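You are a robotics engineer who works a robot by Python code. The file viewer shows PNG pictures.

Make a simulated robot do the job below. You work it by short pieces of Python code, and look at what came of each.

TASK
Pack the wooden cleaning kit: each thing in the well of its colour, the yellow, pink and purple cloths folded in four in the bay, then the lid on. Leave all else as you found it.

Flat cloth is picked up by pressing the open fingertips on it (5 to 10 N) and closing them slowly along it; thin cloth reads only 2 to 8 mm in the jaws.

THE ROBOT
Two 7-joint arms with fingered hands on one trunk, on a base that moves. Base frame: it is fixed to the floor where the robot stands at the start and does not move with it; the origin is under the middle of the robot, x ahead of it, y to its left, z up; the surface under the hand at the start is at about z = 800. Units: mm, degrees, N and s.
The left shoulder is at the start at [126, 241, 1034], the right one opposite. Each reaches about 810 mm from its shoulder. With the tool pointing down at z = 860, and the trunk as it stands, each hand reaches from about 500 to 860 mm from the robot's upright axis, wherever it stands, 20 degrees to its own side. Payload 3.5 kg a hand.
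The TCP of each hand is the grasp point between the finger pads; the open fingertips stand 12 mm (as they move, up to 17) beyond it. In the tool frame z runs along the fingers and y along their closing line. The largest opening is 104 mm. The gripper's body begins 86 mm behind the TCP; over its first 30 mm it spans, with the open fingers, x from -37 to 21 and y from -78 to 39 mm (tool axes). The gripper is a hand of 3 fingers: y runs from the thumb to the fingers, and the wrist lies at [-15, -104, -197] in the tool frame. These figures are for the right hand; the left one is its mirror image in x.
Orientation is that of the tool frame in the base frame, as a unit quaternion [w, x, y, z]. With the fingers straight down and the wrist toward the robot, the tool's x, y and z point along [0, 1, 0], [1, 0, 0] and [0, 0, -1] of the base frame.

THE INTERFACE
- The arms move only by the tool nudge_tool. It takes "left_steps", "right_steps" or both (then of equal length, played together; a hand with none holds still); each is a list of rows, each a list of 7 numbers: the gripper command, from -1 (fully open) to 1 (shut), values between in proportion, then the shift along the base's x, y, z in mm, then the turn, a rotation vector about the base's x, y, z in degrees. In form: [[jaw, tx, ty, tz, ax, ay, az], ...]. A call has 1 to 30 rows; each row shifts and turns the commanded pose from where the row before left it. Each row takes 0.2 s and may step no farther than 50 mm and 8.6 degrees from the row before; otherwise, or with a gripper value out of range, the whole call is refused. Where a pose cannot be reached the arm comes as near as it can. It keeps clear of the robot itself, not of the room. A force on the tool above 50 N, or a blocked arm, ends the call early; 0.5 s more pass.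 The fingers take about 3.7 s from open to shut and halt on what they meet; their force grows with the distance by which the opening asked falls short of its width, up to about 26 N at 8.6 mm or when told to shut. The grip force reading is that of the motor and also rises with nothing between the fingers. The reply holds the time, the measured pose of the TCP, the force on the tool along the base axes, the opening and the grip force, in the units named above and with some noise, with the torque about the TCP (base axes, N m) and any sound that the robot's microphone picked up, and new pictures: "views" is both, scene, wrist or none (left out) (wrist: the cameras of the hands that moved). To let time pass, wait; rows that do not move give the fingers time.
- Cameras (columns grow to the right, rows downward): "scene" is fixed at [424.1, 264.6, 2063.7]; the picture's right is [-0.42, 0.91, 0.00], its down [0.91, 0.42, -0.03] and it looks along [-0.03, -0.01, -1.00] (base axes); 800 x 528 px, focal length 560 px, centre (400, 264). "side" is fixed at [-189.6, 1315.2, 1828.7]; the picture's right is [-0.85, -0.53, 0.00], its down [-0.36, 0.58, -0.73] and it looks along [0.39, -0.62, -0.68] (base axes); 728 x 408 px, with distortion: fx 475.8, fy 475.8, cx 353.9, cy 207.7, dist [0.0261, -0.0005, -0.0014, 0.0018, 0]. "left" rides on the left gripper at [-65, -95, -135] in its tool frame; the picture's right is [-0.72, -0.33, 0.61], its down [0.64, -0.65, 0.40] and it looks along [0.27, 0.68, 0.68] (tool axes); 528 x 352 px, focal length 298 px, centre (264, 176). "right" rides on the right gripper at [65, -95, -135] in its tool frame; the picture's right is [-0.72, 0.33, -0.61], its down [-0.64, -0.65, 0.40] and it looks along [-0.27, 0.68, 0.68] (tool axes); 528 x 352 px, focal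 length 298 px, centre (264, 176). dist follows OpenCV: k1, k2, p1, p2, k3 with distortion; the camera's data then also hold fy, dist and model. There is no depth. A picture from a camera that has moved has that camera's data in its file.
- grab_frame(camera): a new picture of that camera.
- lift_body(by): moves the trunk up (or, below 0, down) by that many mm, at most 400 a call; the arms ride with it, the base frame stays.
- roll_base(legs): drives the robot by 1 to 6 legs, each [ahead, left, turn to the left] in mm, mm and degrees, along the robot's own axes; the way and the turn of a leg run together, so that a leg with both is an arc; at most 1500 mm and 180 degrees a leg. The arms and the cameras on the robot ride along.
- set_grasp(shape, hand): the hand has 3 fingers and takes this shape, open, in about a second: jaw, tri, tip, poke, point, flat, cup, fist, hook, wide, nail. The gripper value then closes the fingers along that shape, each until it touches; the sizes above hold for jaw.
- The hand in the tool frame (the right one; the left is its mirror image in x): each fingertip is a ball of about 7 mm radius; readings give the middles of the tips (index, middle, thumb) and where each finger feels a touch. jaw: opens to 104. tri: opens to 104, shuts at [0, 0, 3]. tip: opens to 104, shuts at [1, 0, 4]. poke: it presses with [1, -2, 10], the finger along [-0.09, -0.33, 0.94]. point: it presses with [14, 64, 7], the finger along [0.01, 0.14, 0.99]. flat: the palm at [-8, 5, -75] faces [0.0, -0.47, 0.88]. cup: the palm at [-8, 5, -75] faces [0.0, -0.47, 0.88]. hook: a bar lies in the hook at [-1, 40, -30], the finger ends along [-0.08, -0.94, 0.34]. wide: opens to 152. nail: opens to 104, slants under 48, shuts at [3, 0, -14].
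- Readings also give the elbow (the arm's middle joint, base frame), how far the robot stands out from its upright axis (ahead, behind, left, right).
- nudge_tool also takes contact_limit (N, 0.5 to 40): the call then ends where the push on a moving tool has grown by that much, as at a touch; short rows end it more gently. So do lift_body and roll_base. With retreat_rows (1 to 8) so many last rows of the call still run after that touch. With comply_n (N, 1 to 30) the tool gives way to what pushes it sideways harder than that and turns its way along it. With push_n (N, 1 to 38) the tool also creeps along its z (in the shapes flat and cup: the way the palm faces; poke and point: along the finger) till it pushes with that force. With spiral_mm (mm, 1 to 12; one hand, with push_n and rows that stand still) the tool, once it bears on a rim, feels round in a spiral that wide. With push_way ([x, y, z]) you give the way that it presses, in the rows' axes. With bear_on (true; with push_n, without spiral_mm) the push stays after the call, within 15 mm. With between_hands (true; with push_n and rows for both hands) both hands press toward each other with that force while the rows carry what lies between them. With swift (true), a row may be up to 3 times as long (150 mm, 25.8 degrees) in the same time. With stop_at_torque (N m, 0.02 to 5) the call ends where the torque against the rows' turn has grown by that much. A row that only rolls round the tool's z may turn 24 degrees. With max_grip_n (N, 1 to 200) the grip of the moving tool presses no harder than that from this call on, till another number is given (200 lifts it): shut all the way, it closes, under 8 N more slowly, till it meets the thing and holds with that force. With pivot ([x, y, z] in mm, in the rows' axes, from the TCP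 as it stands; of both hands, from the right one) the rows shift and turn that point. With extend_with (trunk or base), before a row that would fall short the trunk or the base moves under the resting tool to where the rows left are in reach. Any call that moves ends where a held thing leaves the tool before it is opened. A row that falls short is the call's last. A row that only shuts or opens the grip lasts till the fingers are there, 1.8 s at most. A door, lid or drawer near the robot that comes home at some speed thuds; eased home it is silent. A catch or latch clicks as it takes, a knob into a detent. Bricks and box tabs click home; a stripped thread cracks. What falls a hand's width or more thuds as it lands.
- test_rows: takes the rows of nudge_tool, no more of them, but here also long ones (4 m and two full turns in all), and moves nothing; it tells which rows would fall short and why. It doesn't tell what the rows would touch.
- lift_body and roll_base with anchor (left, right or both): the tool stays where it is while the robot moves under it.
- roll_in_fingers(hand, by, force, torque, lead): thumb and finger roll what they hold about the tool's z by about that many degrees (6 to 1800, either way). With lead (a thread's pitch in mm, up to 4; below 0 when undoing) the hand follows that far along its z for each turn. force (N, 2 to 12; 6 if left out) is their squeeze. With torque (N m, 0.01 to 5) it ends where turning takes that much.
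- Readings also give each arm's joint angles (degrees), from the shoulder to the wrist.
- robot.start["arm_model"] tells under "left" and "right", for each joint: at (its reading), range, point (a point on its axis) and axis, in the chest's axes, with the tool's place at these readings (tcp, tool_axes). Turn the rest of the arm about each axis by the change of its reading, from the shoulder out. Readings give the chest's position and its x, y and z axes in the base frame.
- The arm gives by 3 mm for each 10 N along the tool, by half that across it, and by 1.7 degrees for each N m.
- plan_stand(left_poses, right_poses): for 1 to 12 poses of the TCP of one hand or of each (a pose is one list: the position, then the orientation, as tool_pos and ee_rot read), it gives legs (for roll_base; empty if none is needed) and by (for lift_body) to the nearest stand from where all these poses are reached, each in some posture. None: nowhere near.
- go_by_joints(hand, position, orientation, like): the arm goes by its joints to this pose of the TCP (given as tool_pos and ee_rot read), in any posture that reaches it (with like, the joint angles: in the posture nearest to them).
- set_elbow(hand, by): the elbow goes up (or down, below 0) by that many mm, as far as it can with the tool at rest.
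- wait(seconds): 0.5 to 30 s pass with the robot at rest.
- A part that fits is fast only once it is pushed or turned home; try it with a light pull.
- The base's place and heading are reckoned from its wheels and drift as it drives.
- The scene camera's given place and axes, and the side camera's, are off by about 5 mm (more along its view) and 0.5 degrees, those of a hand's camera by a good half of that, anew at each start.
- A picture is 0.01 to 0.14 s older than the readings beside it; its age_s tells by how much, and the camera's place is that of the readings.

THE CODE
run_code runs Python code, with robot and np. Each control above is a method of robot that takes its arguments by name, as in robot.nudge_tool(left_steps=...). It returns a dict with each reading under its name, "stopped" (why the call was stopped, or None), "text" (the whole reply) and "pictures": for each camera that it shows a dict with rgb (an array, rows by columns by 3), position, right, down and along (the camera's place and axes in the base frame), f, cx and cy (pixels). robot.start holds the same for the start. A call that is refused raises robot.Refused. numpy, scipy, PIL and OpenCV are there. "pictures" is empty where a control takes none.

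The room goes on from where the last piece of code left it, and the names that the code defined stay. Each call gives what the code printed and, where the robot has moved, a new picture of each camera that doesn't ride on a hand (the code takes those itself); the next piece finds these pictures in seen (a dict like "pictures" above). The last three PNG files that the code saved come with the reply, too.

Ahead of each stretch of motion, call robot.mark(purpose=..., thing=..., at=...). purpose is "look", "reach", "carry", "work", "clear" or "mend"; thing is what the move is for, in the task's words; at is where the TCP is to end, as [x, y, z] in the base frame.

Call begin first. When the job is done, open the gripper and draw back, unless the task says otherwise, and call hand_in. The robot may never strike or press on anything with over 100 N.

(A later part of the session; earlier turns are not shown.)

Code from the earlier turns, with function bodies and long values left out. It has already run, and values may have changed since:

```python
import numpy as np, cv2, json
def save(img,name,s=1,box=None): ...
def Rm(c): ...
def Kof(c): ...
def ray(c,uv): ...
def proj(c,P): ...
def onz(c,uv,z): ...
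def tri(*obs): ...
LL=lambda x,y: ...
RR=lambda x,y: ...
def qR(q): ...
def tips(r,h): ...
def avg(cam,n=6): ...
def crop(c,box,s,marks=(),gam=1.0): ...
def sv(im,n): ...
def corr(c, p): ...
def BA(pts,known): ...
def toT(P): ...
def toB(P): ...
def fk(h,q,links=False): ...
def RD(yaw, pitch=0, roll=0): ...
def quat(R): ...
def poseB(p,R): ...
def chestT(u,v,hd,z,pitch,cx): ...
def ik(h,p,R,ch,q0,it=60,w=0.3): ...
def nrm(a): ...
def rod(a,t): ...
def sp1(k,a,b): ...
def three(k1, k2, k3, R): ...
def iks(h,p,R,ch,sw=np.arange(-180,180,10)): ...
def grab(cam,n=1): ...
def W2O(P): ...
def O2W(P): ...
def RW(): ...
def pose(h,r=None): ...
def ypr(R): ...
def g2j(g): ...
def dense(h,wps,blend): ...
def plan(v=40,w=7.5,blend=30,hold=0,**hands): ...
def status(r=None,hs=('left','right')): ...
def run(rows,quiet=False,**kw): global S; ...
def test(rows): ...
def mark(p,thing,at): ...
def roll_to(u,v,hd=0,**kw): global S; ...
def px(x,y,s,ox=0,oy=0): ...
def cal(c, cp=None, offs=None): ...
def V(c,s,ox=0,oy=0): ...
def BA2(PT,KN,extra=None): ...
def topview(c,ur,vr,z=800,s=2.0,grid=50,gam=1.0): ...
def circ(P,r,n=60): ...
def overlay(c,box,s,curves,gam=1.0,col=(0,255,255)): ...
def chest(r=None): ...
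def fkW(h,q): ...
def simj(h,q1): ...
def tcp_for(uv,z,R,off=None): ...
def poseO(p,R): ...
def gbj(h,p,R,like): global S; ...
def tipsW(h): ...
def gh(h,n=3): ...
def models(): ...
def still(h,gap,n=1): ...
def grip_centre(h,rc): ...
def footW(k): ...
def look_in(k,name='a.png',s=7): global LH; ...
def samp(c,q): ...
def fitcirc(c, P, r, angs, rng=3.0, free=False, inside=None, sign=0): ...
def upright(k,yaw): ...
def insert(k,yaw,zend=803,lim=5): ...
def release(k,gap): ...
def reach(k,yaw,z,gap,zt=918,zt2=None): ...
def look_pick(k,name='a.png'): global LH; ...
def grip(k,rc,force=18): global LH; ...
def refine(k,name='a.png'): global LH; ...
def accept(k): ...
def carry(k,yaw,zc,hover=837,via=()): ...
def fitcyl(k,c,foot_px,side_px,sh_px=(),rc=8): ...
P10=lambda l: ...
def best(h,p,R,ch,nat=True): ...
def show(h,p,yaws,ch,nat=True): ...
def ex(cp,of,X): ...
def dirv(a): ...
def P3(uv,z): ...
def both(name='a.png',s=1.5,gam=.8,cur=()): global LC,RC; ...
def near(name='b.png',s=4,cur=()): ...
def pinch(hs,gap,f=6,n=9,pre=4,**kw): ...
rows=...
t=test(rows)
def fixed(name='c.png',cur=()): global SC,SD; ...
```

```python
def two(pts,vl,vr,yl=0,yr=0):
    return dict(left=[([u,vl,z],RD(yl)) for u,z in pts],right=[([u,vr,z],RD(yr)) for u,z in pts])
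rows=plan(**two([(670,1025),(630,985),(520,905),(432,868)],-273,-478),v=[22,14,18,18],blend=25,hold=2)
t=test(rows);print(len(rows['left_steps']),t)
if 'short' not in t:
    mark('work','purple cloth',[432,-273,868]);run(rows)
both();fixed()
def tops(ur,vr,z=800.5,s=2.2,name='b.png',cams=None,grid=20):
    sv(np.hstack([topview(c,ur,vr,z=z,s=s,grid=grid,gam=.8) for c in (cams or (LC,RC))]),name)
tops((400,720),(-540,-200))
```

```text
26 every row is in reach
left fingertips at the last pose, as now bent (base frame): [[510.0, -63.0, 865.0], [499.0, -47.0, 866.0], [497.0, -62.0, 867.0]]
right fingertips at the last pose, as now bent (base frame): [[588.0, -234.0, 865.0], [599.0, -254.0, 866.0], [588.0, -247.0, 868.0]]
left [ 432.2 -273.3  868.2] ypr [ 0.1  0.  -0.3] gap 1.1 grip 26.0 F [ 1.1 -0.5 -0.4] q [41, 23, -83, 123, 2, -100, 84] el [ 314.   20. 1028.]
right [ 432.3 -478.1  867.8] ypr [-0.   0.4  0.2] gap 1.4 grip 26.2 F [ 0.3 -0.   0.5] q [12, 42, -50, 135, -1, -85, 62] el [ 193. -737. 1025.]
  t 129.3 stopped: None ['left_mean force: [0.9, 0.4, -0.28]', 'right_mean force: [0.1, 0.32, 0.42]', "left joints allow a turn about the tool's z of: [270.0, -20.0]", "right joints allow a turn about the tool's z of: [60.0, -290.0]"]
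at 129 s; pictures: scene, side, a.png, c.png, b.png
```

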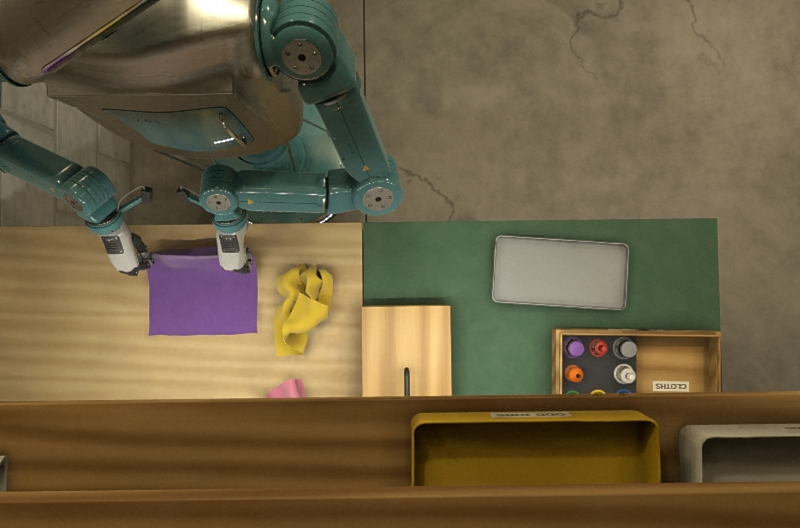

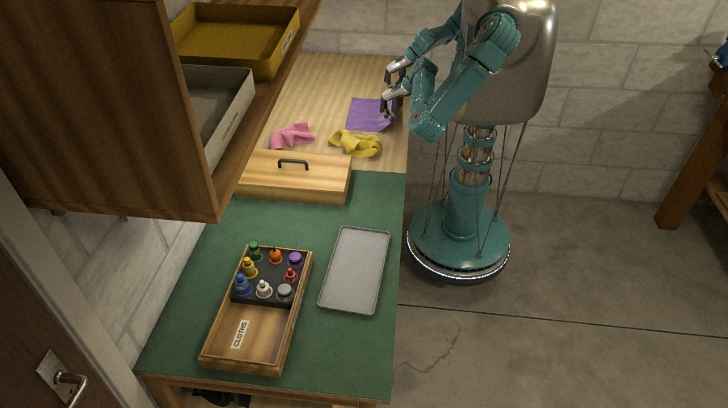

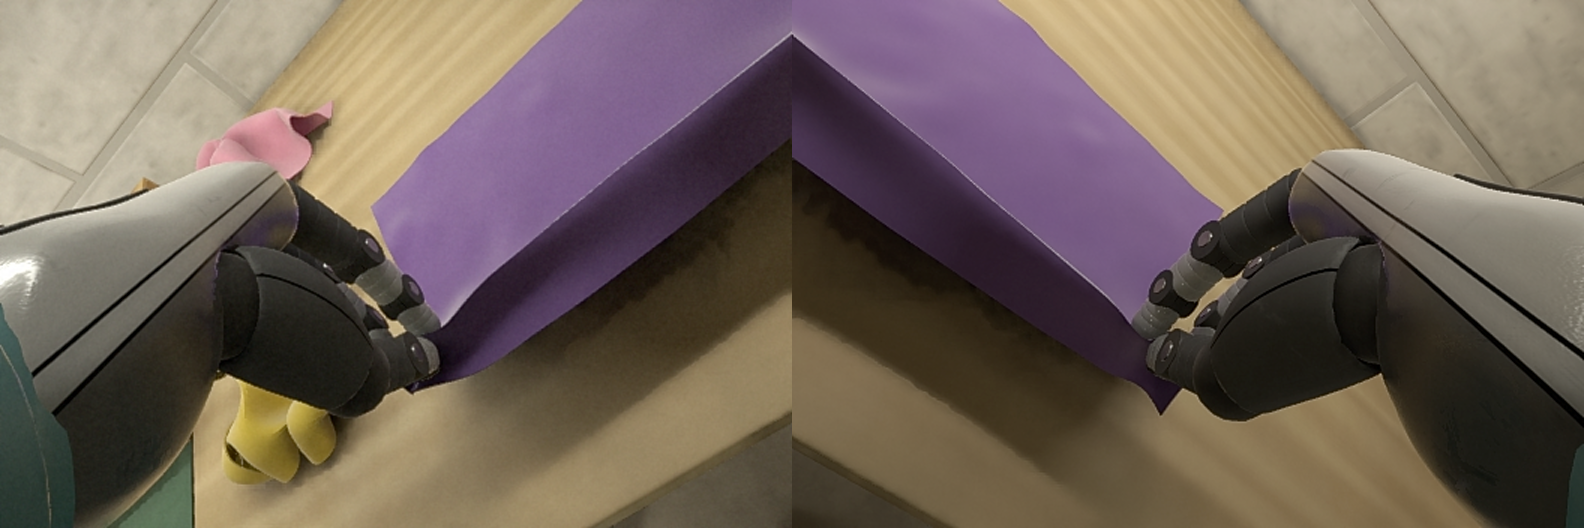

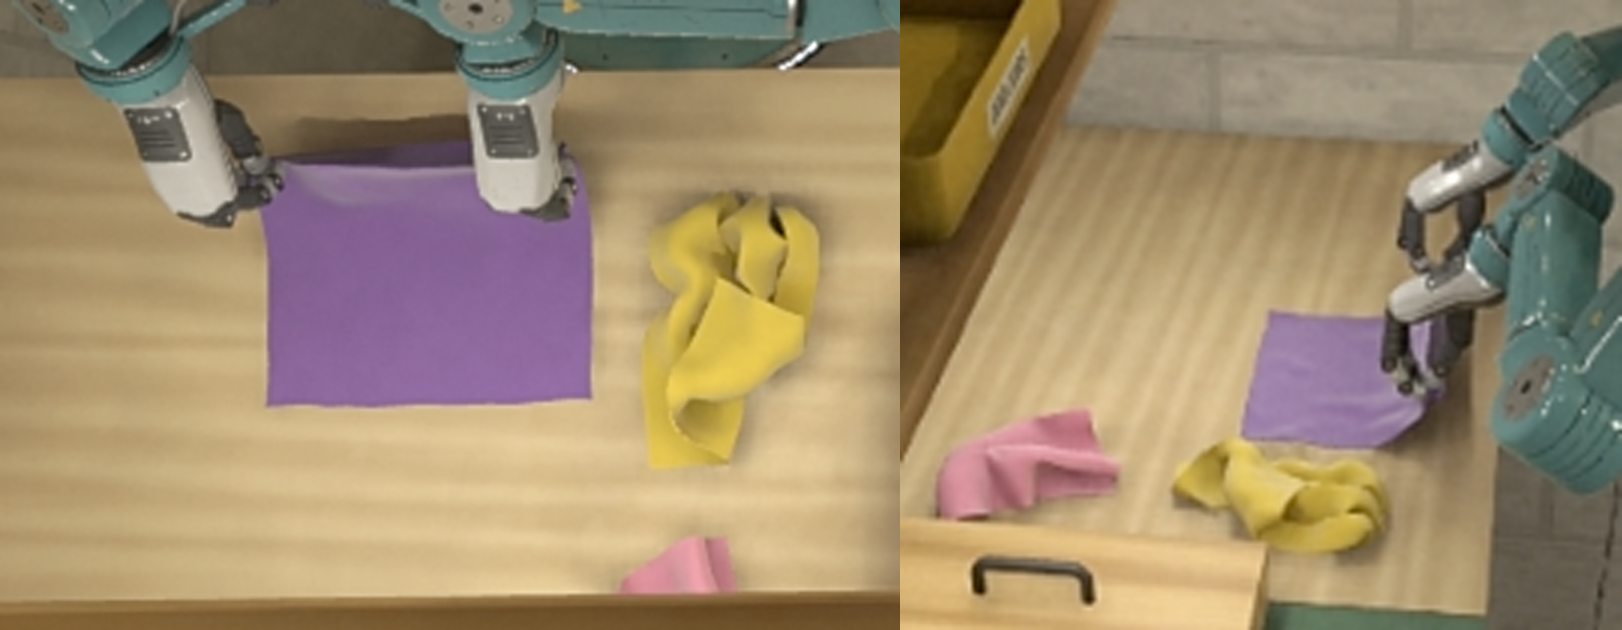

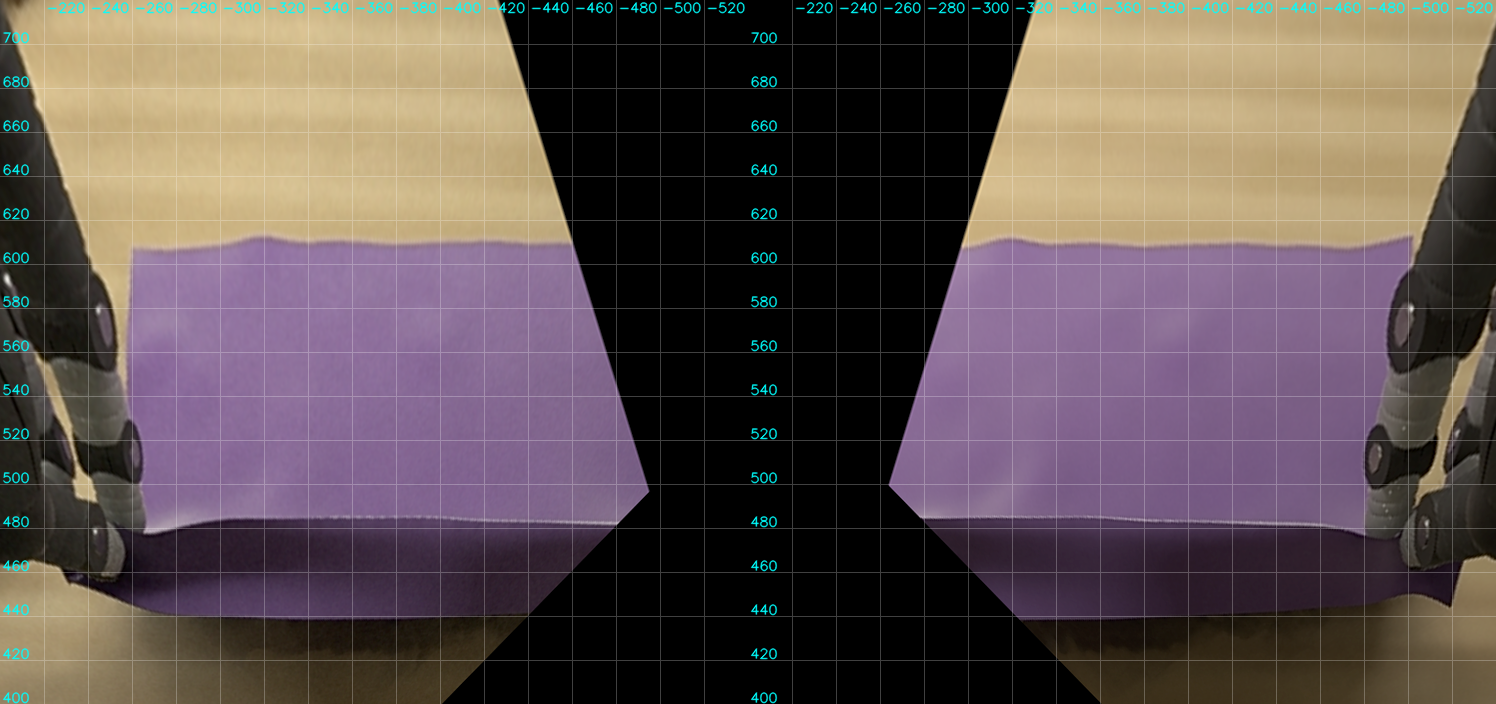

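```python
W=dict(left=[([475,-275,880],RD(0)),([525,-277,874],),([562,-278,848],),([578,-278,824],)],right=[([476,-480,880],RD(0)),([527,-482,874],),([565,-483,848],),([582,-483,824],)])
rows=plan(**W,v=[16,16,12,8],blend=20,hold=2)
mark('work','purple cloth',[578,-278,824]);run(rows)
both();fixed();near()
```

```text
left [ 578.5 -278.4  824.2] ypr [ 0.1 -0.  -0.2] gap 1.1 grip 25.8 F [0.8 0.5 0.1] q [49, 16, -76, 90, 11, -76, 74] el [ 353.  -12. 1050.]
right [ 582.  -483.1  824.4] ypr [ 0.1 -0.1 -0.3] gap 1.4 grip 25.7 F [0.3 0.5 0.6] q [29, 31, -48, 101, 10, -70, 50] el [ 272. -687. 1021.]
  t 132.8 stopped: None ['left_mean force: [0.48, 0.76, 0.3]', 'right_mean force: [-0.09, 0.85, 0.6]', "left joints allow a turn about the tool's z of: [120.0, -90.0]", "right joints allow a turn about the tool's z of: [140.0, -140.0]"]
at 133 s; pictures: scene, side, a.png, c.png, b.png
```

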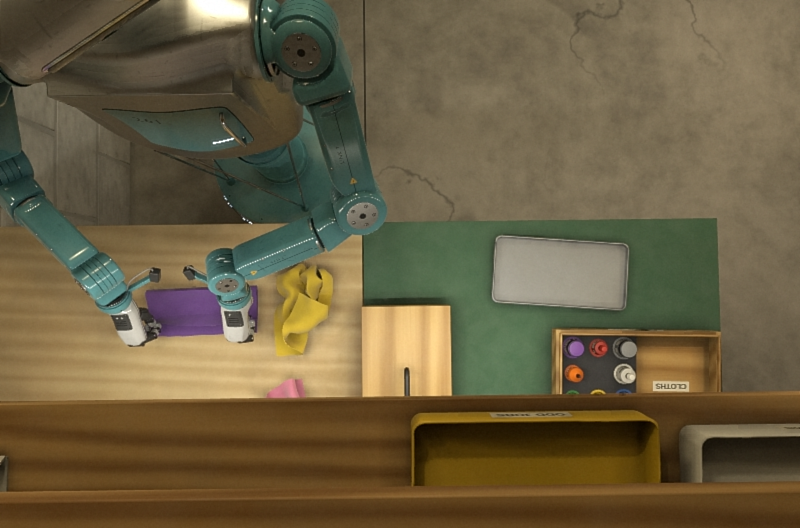

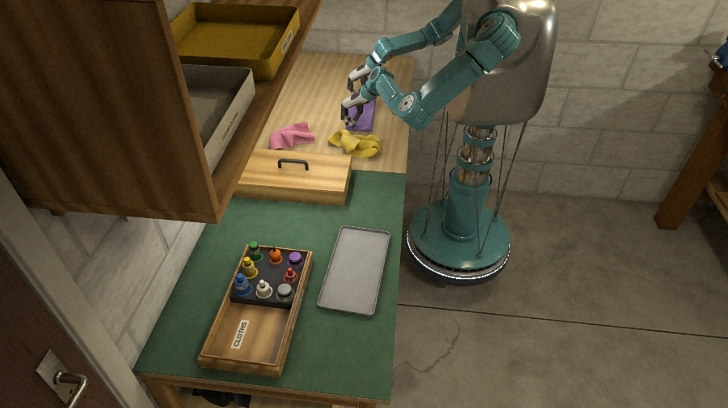

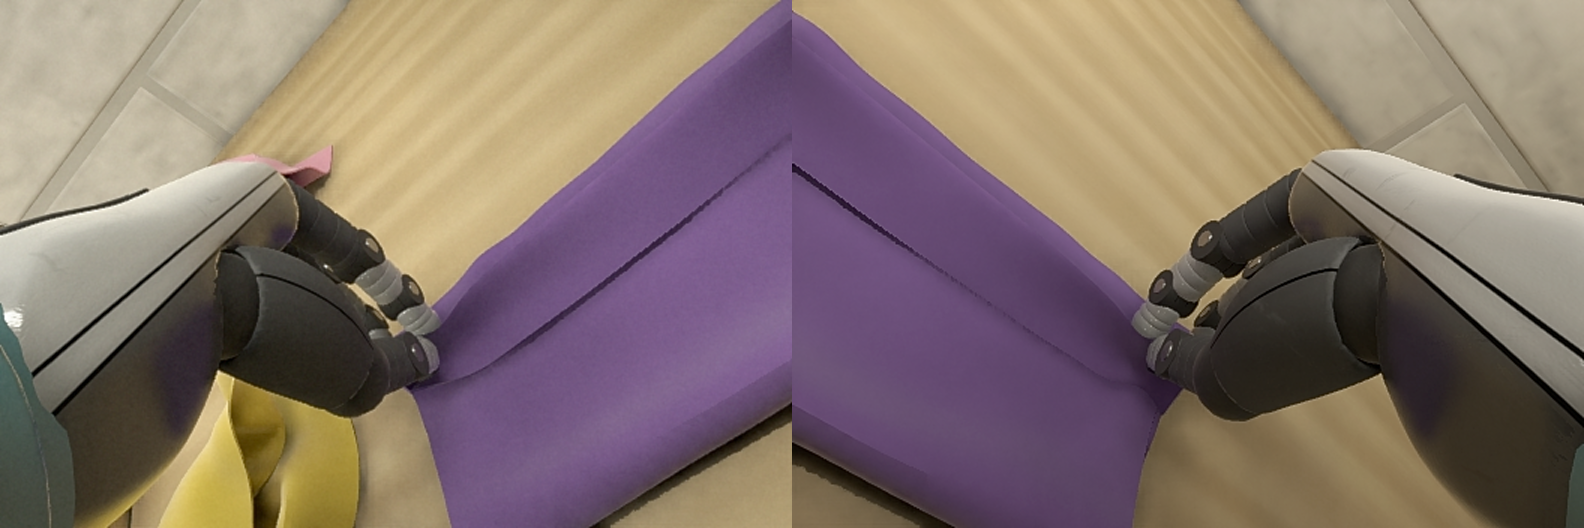

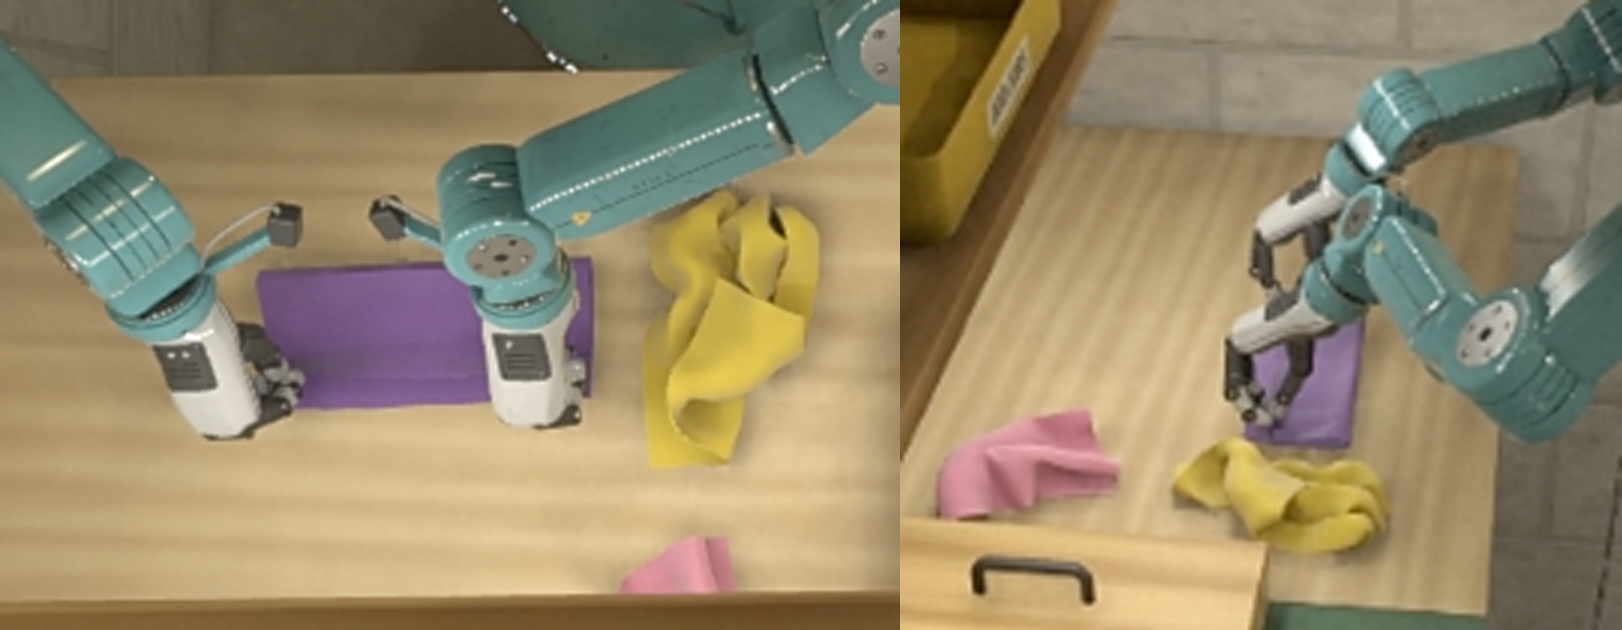

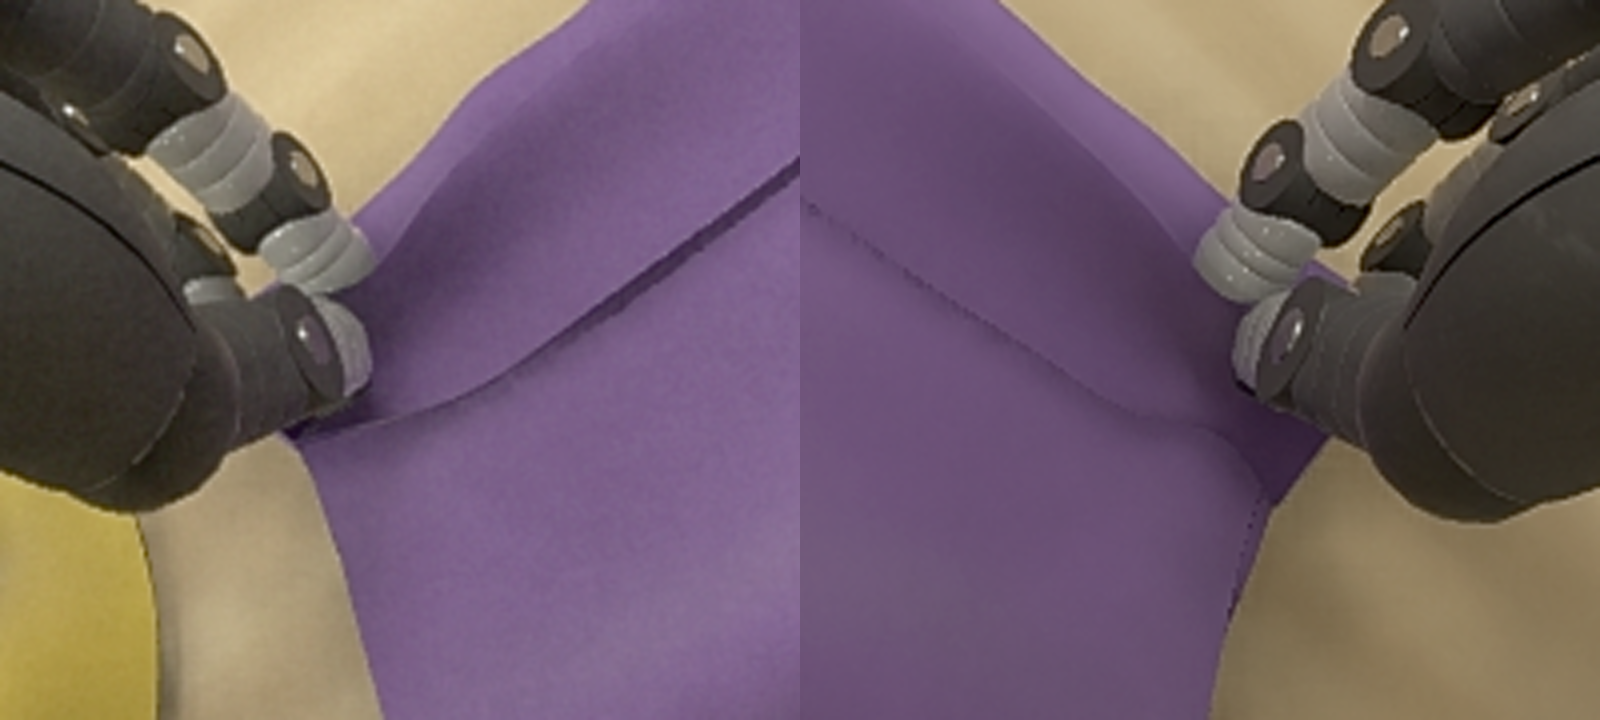

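```python
a=np.hstack([topview(c,(480,640),(-520,-240),z=z,s=2.7,grid=20,gam=.8) for c,z in((LC,803),(RC,803))])
b=np.hstack([topview(c,(480,640),(-520,-240),z=z,s=2.7,grid=20,gam=.8) for c,z in((SC,805),(SD,805))])
im=np.vstack([a,b]).astype(float);im=np.clip((im-70)*1.9,0,255).astype(np.uint8)
sv(im,'a.png')
```

```text
at 133 s; pictures: a.png
```

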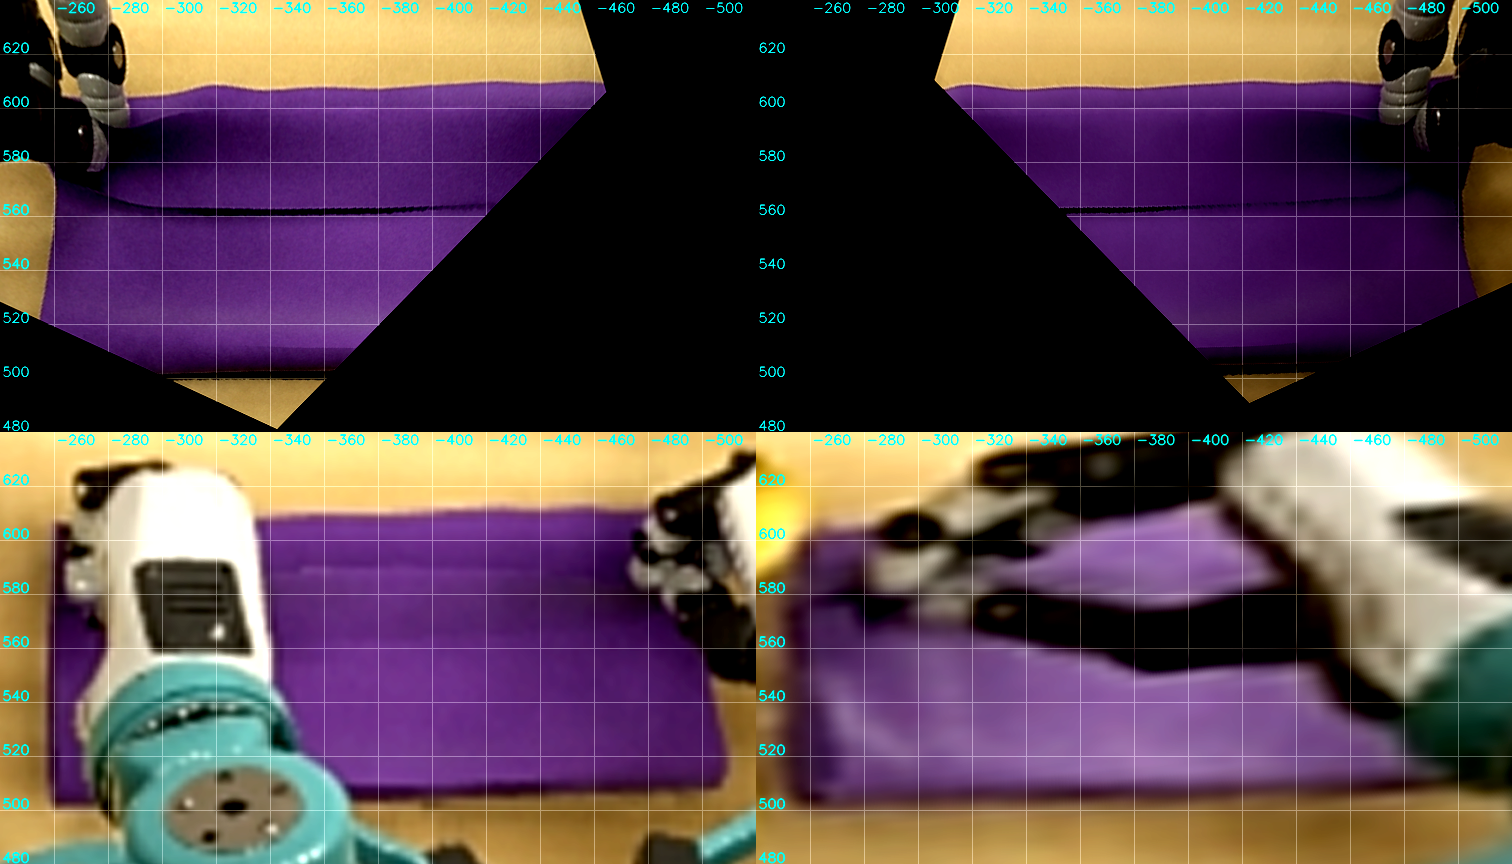

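```python
W=dict(left=[([555,-278,848],),([532,-278,852],),([548,-278,832],),([561,-278,819],)],right=[([559,-483,848],),([536,-483,852],),([552,-483,832],),([565,-483,819],)])
rows=plan(**W,v=[12,12,10,7],blend=12,hold=1)
mark('work','purple cloth',[561,-278,819]);run(rows)
both();fixed()
def tops4(ur,vr,z=803,s=2.7,name='a.png',con=1.6):
    ims=[topview(c,ur,vr,z=z,s=s,grid=20,gam=.8) for c in (LC,RC,SC,SD)]
    im=np.vstack([np.hstack(ims[:2]),np.hstack(ims[2:])]).astype(float);sv(np.clip((im-128)*con+128,0,255).astype(np.uint8),name)
tops4((470,640),(-520,-240),name='b.png')
```

```text
left [ 561.5 -278.1  818.4] ypr [ 0.1 -0.   0.3] gap 1.1 grip 26.6 F [ 0.1  0.  -0.2] q [46, 17, -76, 93, 8, -77, 74] el [ 343.   -9. 1042.]
right [ 564.9 -483.1  818.5] ypr [ 0.1 -0.1 -0.3] gap 1.4 grip 25.9 F [-0.3  0.8  0.3] q [26, 32, -47, 104, 8, -70, 51] el [ 259. -691. 1017.]
  t 135.4 stopped: None ["left joints allow a turn about the tool's z of: [70.0, -100.0]", "right joints allow a turn about the tool's z of: [160.0, -160.0]"]
at 135 s; pictures: scene, side, a.png, c.png, b.png
```

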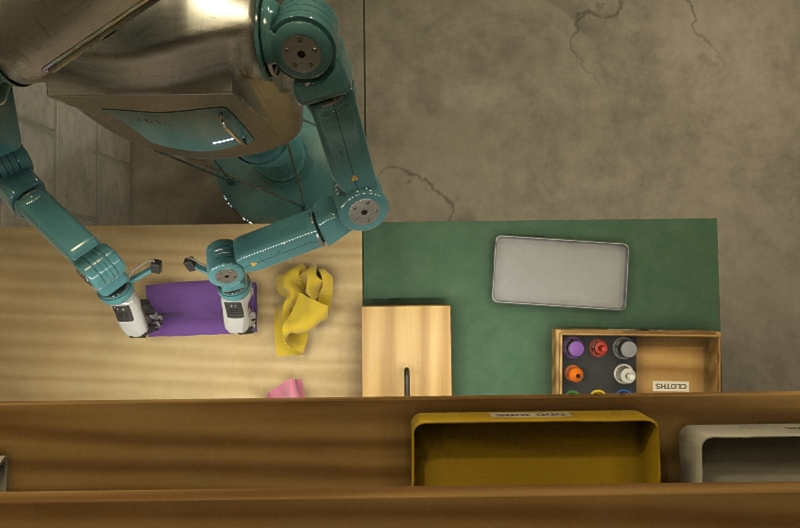

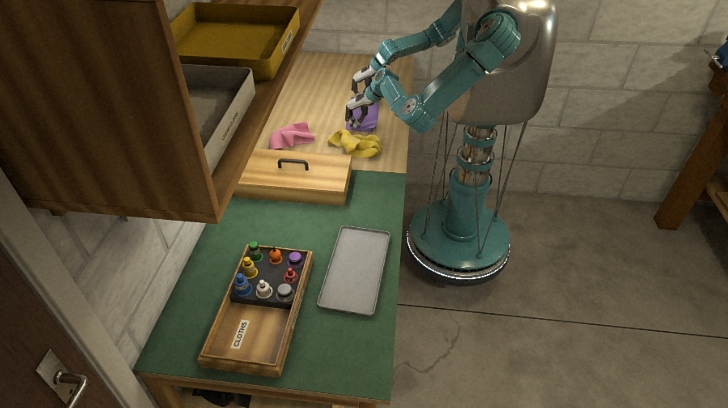

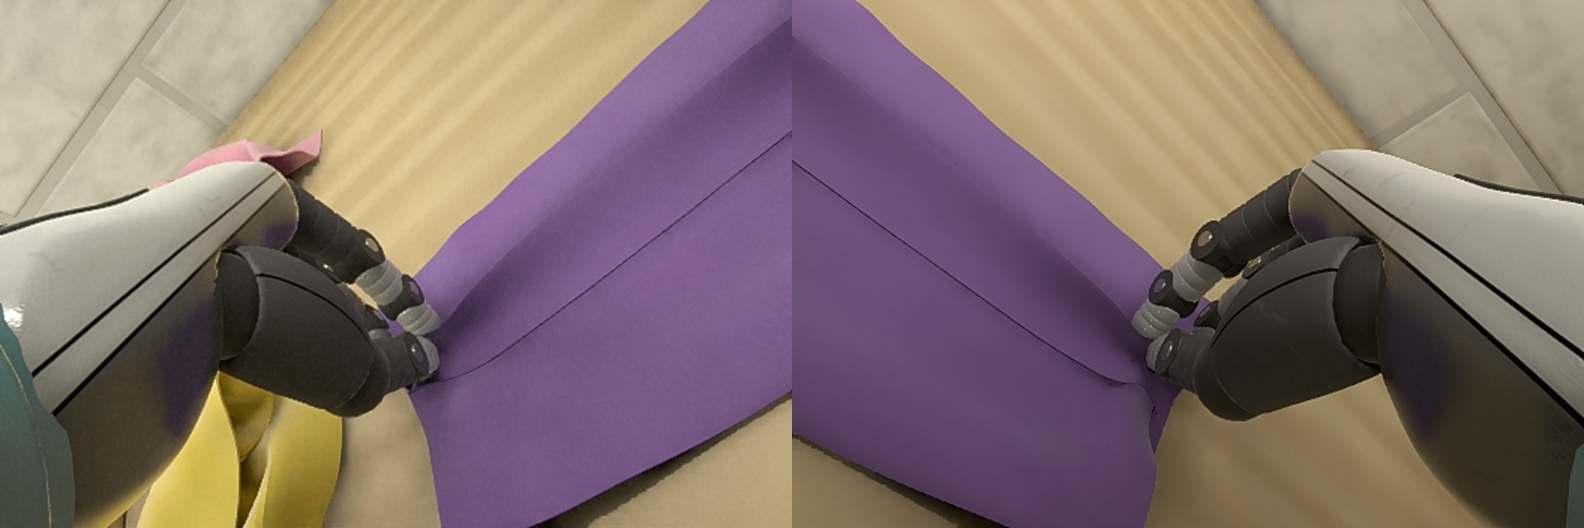

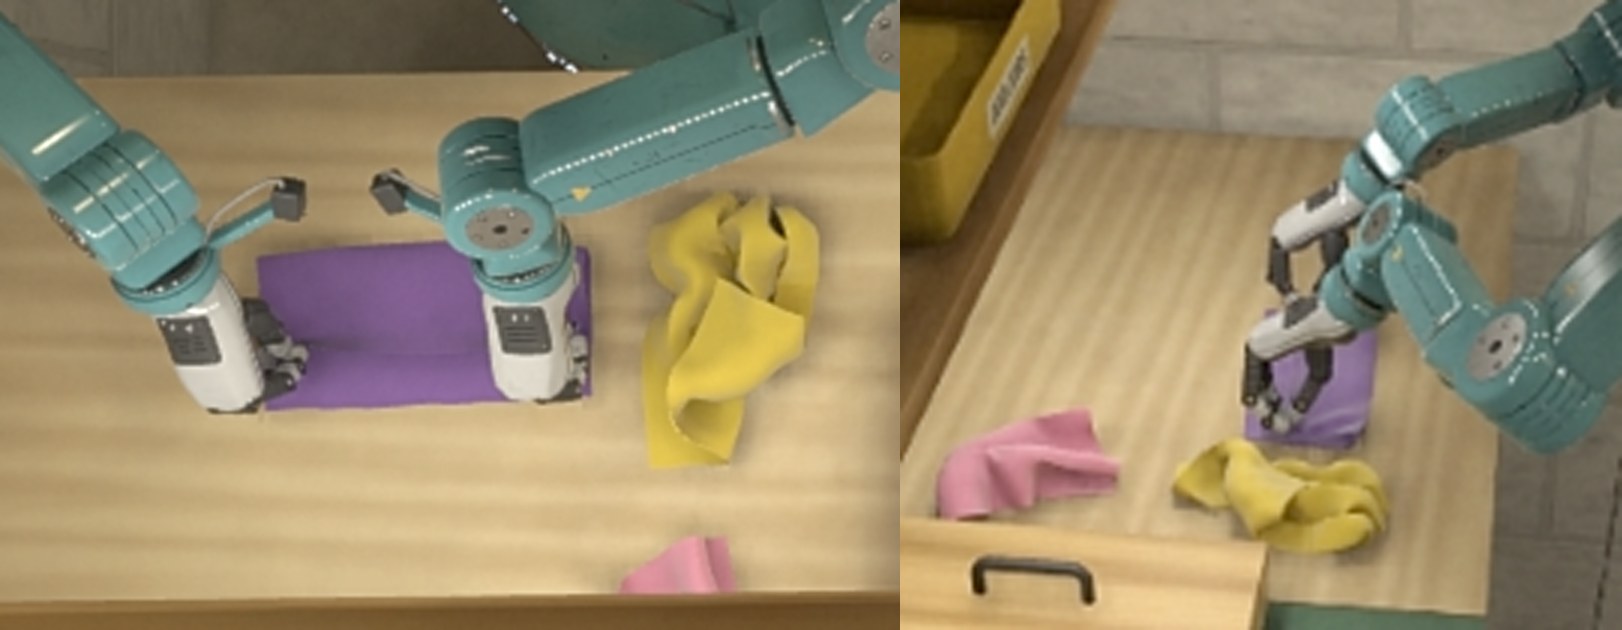

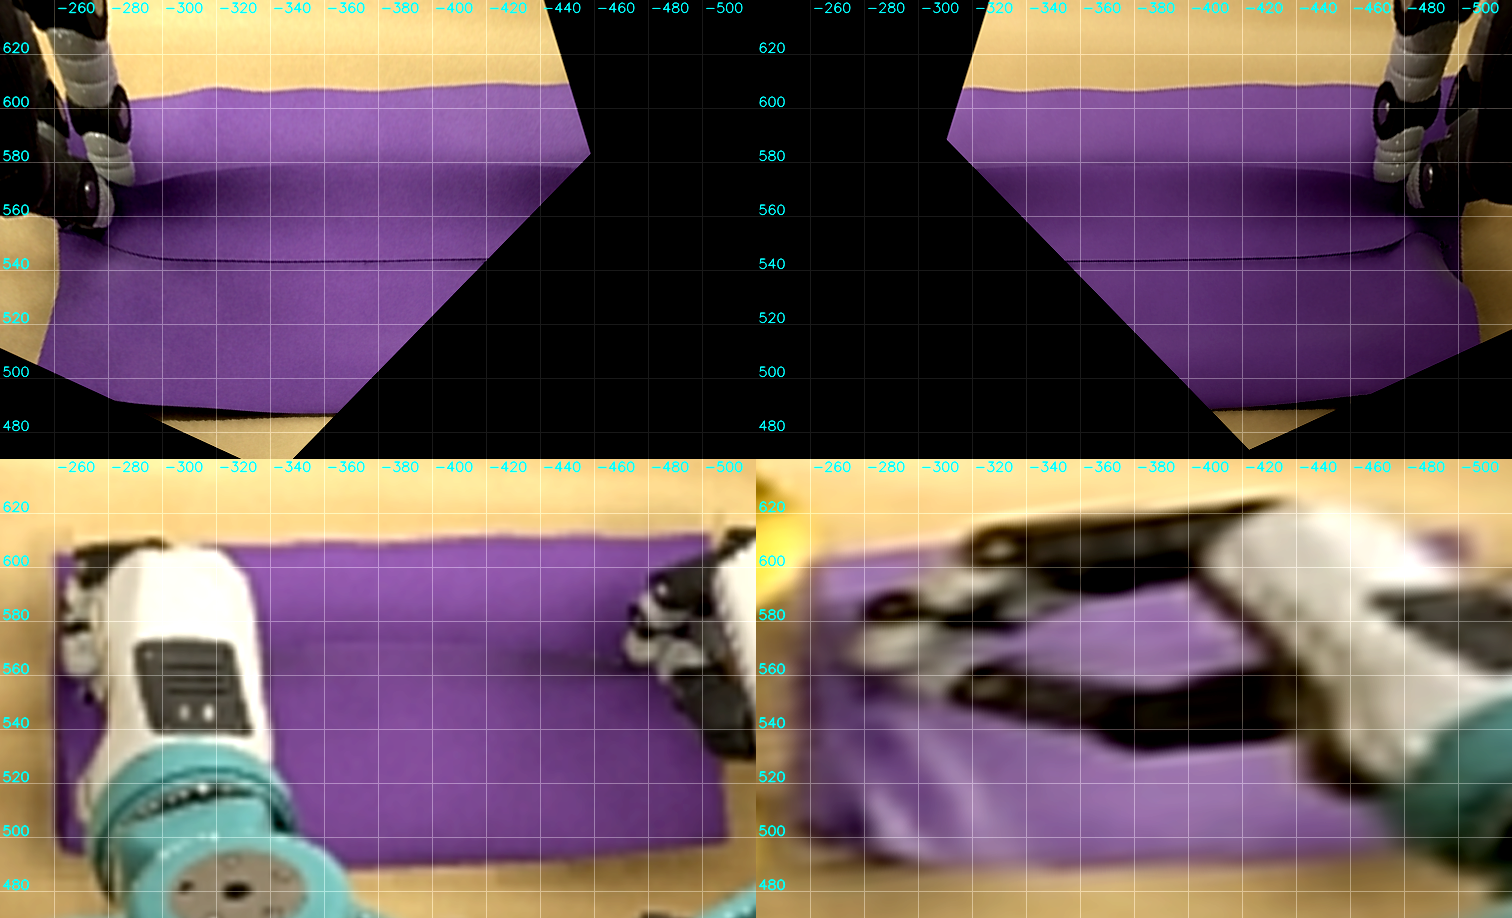

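```python
def rel(hs_d,gaps):
    # rows of (gap, shift in the table frame)
    return {h+'_steps':[[g2j(g)]+list(map(float,RW()@np.array(d,float)))+[0,0,0] for g,d in zip(gaps,ds)] for h,ds in hs_d.items()}
ds=[[0,0,0],[2,0,0],[3,0,0],[3,0,.5],[3,0,.5],[3,0,1],[0,0,0],[0,0,0]]
mark('clear','purple cloth',[575,-278,821])
run(rel({'left':ds,'right':ds},[6,11,16,21,24,24,24,24]))
both();fixed();near()
```

```text
left [ 575.4 -277.4  820.7] ypr [0.1 0.1 0.3] gap 22.0 grip 0.1 F [ 1.   0.3 -0.7] q [49, 16, -77, 90, 10, -76, 74] el [ 352.  -12. 1049.]
right [ 579.5 -483.4  820.3] ypr [-0.  -0.1 -0.3] gap 21.6 grip 0.0 F [-0.4  0.6  0. ] q [29, 31, -48, 101, 10, -69, 51] el [ 270. -689. 1021.]
  t 137.6 stopped: None ['left_mean force: [0.37, 0.76, -0.62]', 'right_mean force: [-0.31, 0.44, -0.02]', "left joints allow a turn about the tool's z of: [130.0, -90.0]", "right joints allow a turn about the tool's z of: [140.0, -140.0]"]
at 138 s; pictures: scene, side, a.png, c.png, b.png
```

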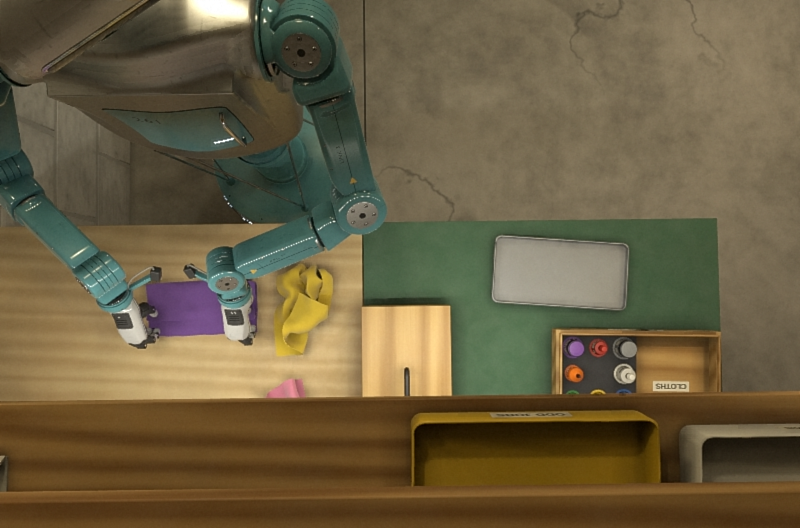

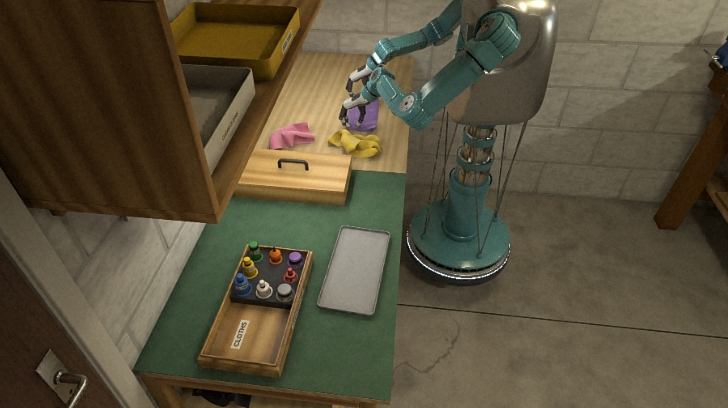

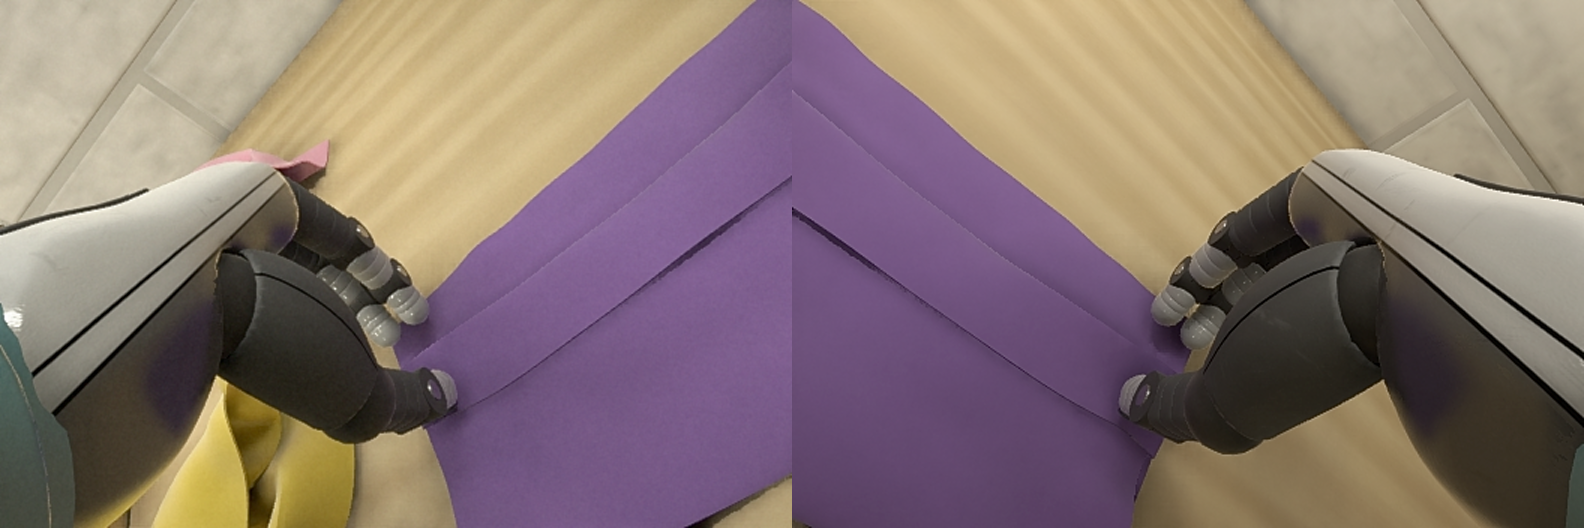

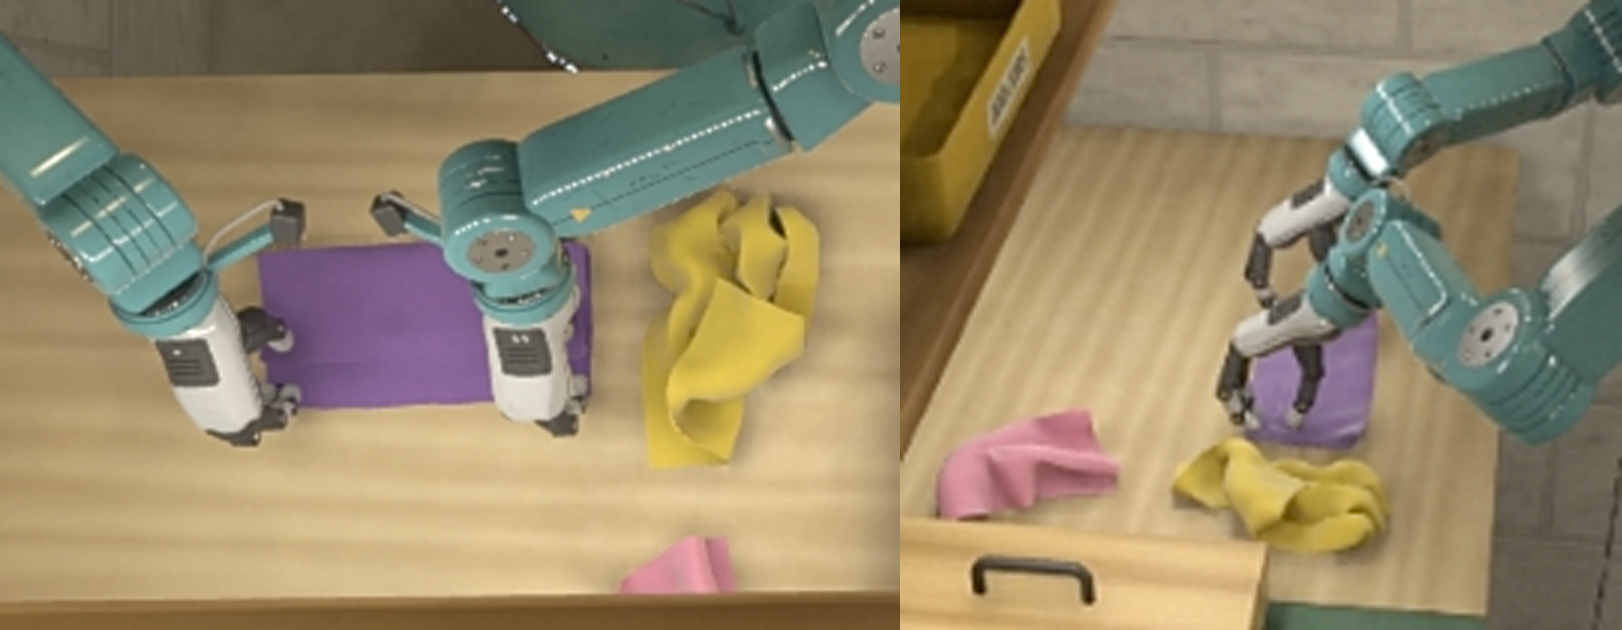

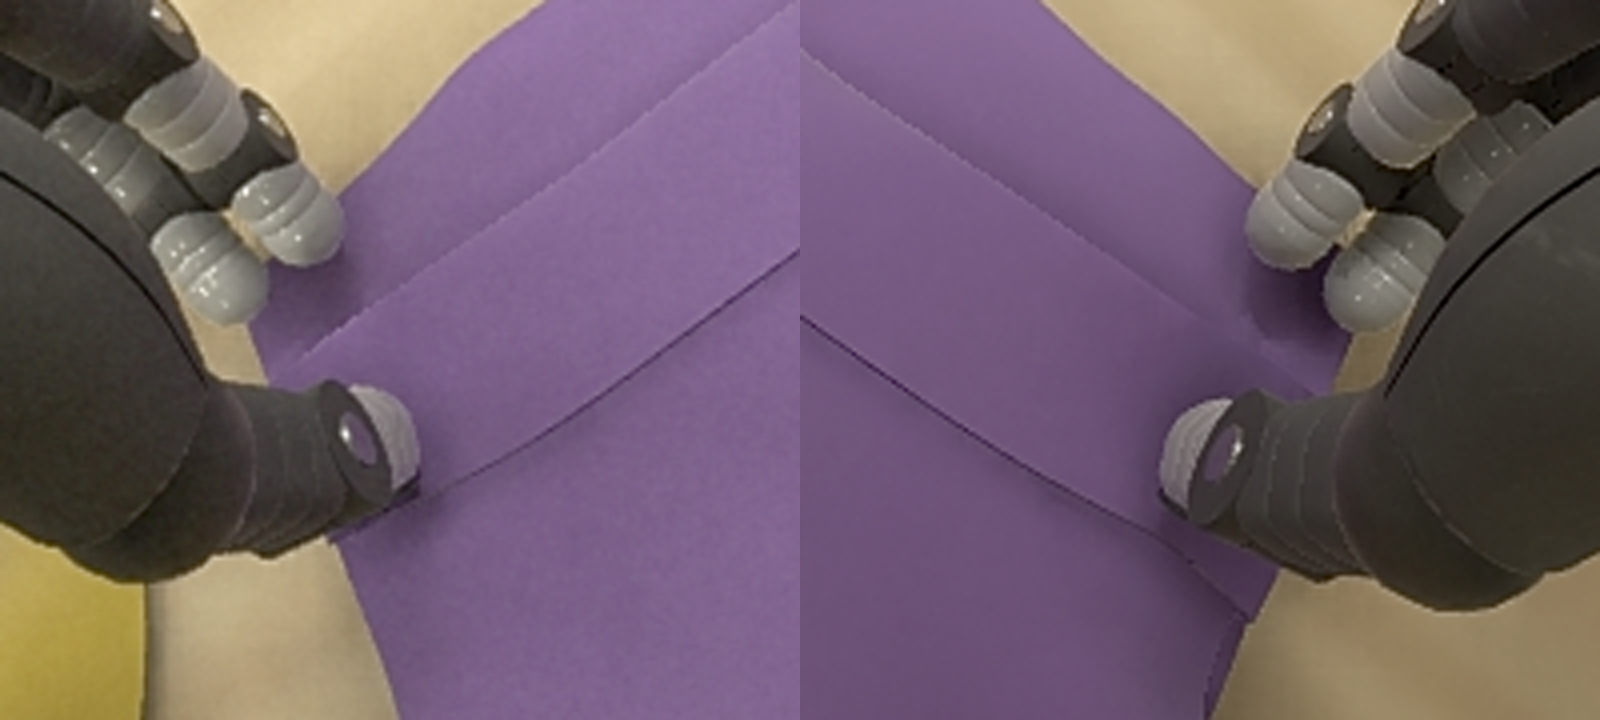

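```python
W=dict(left=[([574,-277,815],),([622,-277,815],),([640,-277,826],)],right=[([578,-483,815],),([626,-483,815],),([644,-483,826],)])
rows=plan(**W,v=[4,7,9],blend=3,hold=1)
mark('mend','purple cloth edge',[640,-277,826]);run(rows)
both();fixed();tops4((470,650),(-520,-240),name='b.png')
```

```text
left [ 639.4 -277.4  825.5] ypr [-0.  -0.   0.3] gap 23.0 grip 0.1 F [ 0.2  0.4 -0.2] q [53, 11, -73, 74, 15, -68, 67] el [ 373.  -39. 1066.]
right [ 644.5 -483.   826.4] ypr [-0.  -0.1 -0.3] gap 22.7 grip 0.0 F [-0.2  0.3  0.2] q [38, 25, -47, 86, 15, -65, 44] el [ 313. -660. 1033.]
  t 140.4 stopped: None ["left joints allow a turn about the tool's z of: [90.0, -60.0]", "right joints allow a turn about the tool's z of: [100.0, -90.0]"]
at 140 s; pictures: scene, side, a.png, c.png, b.png
```

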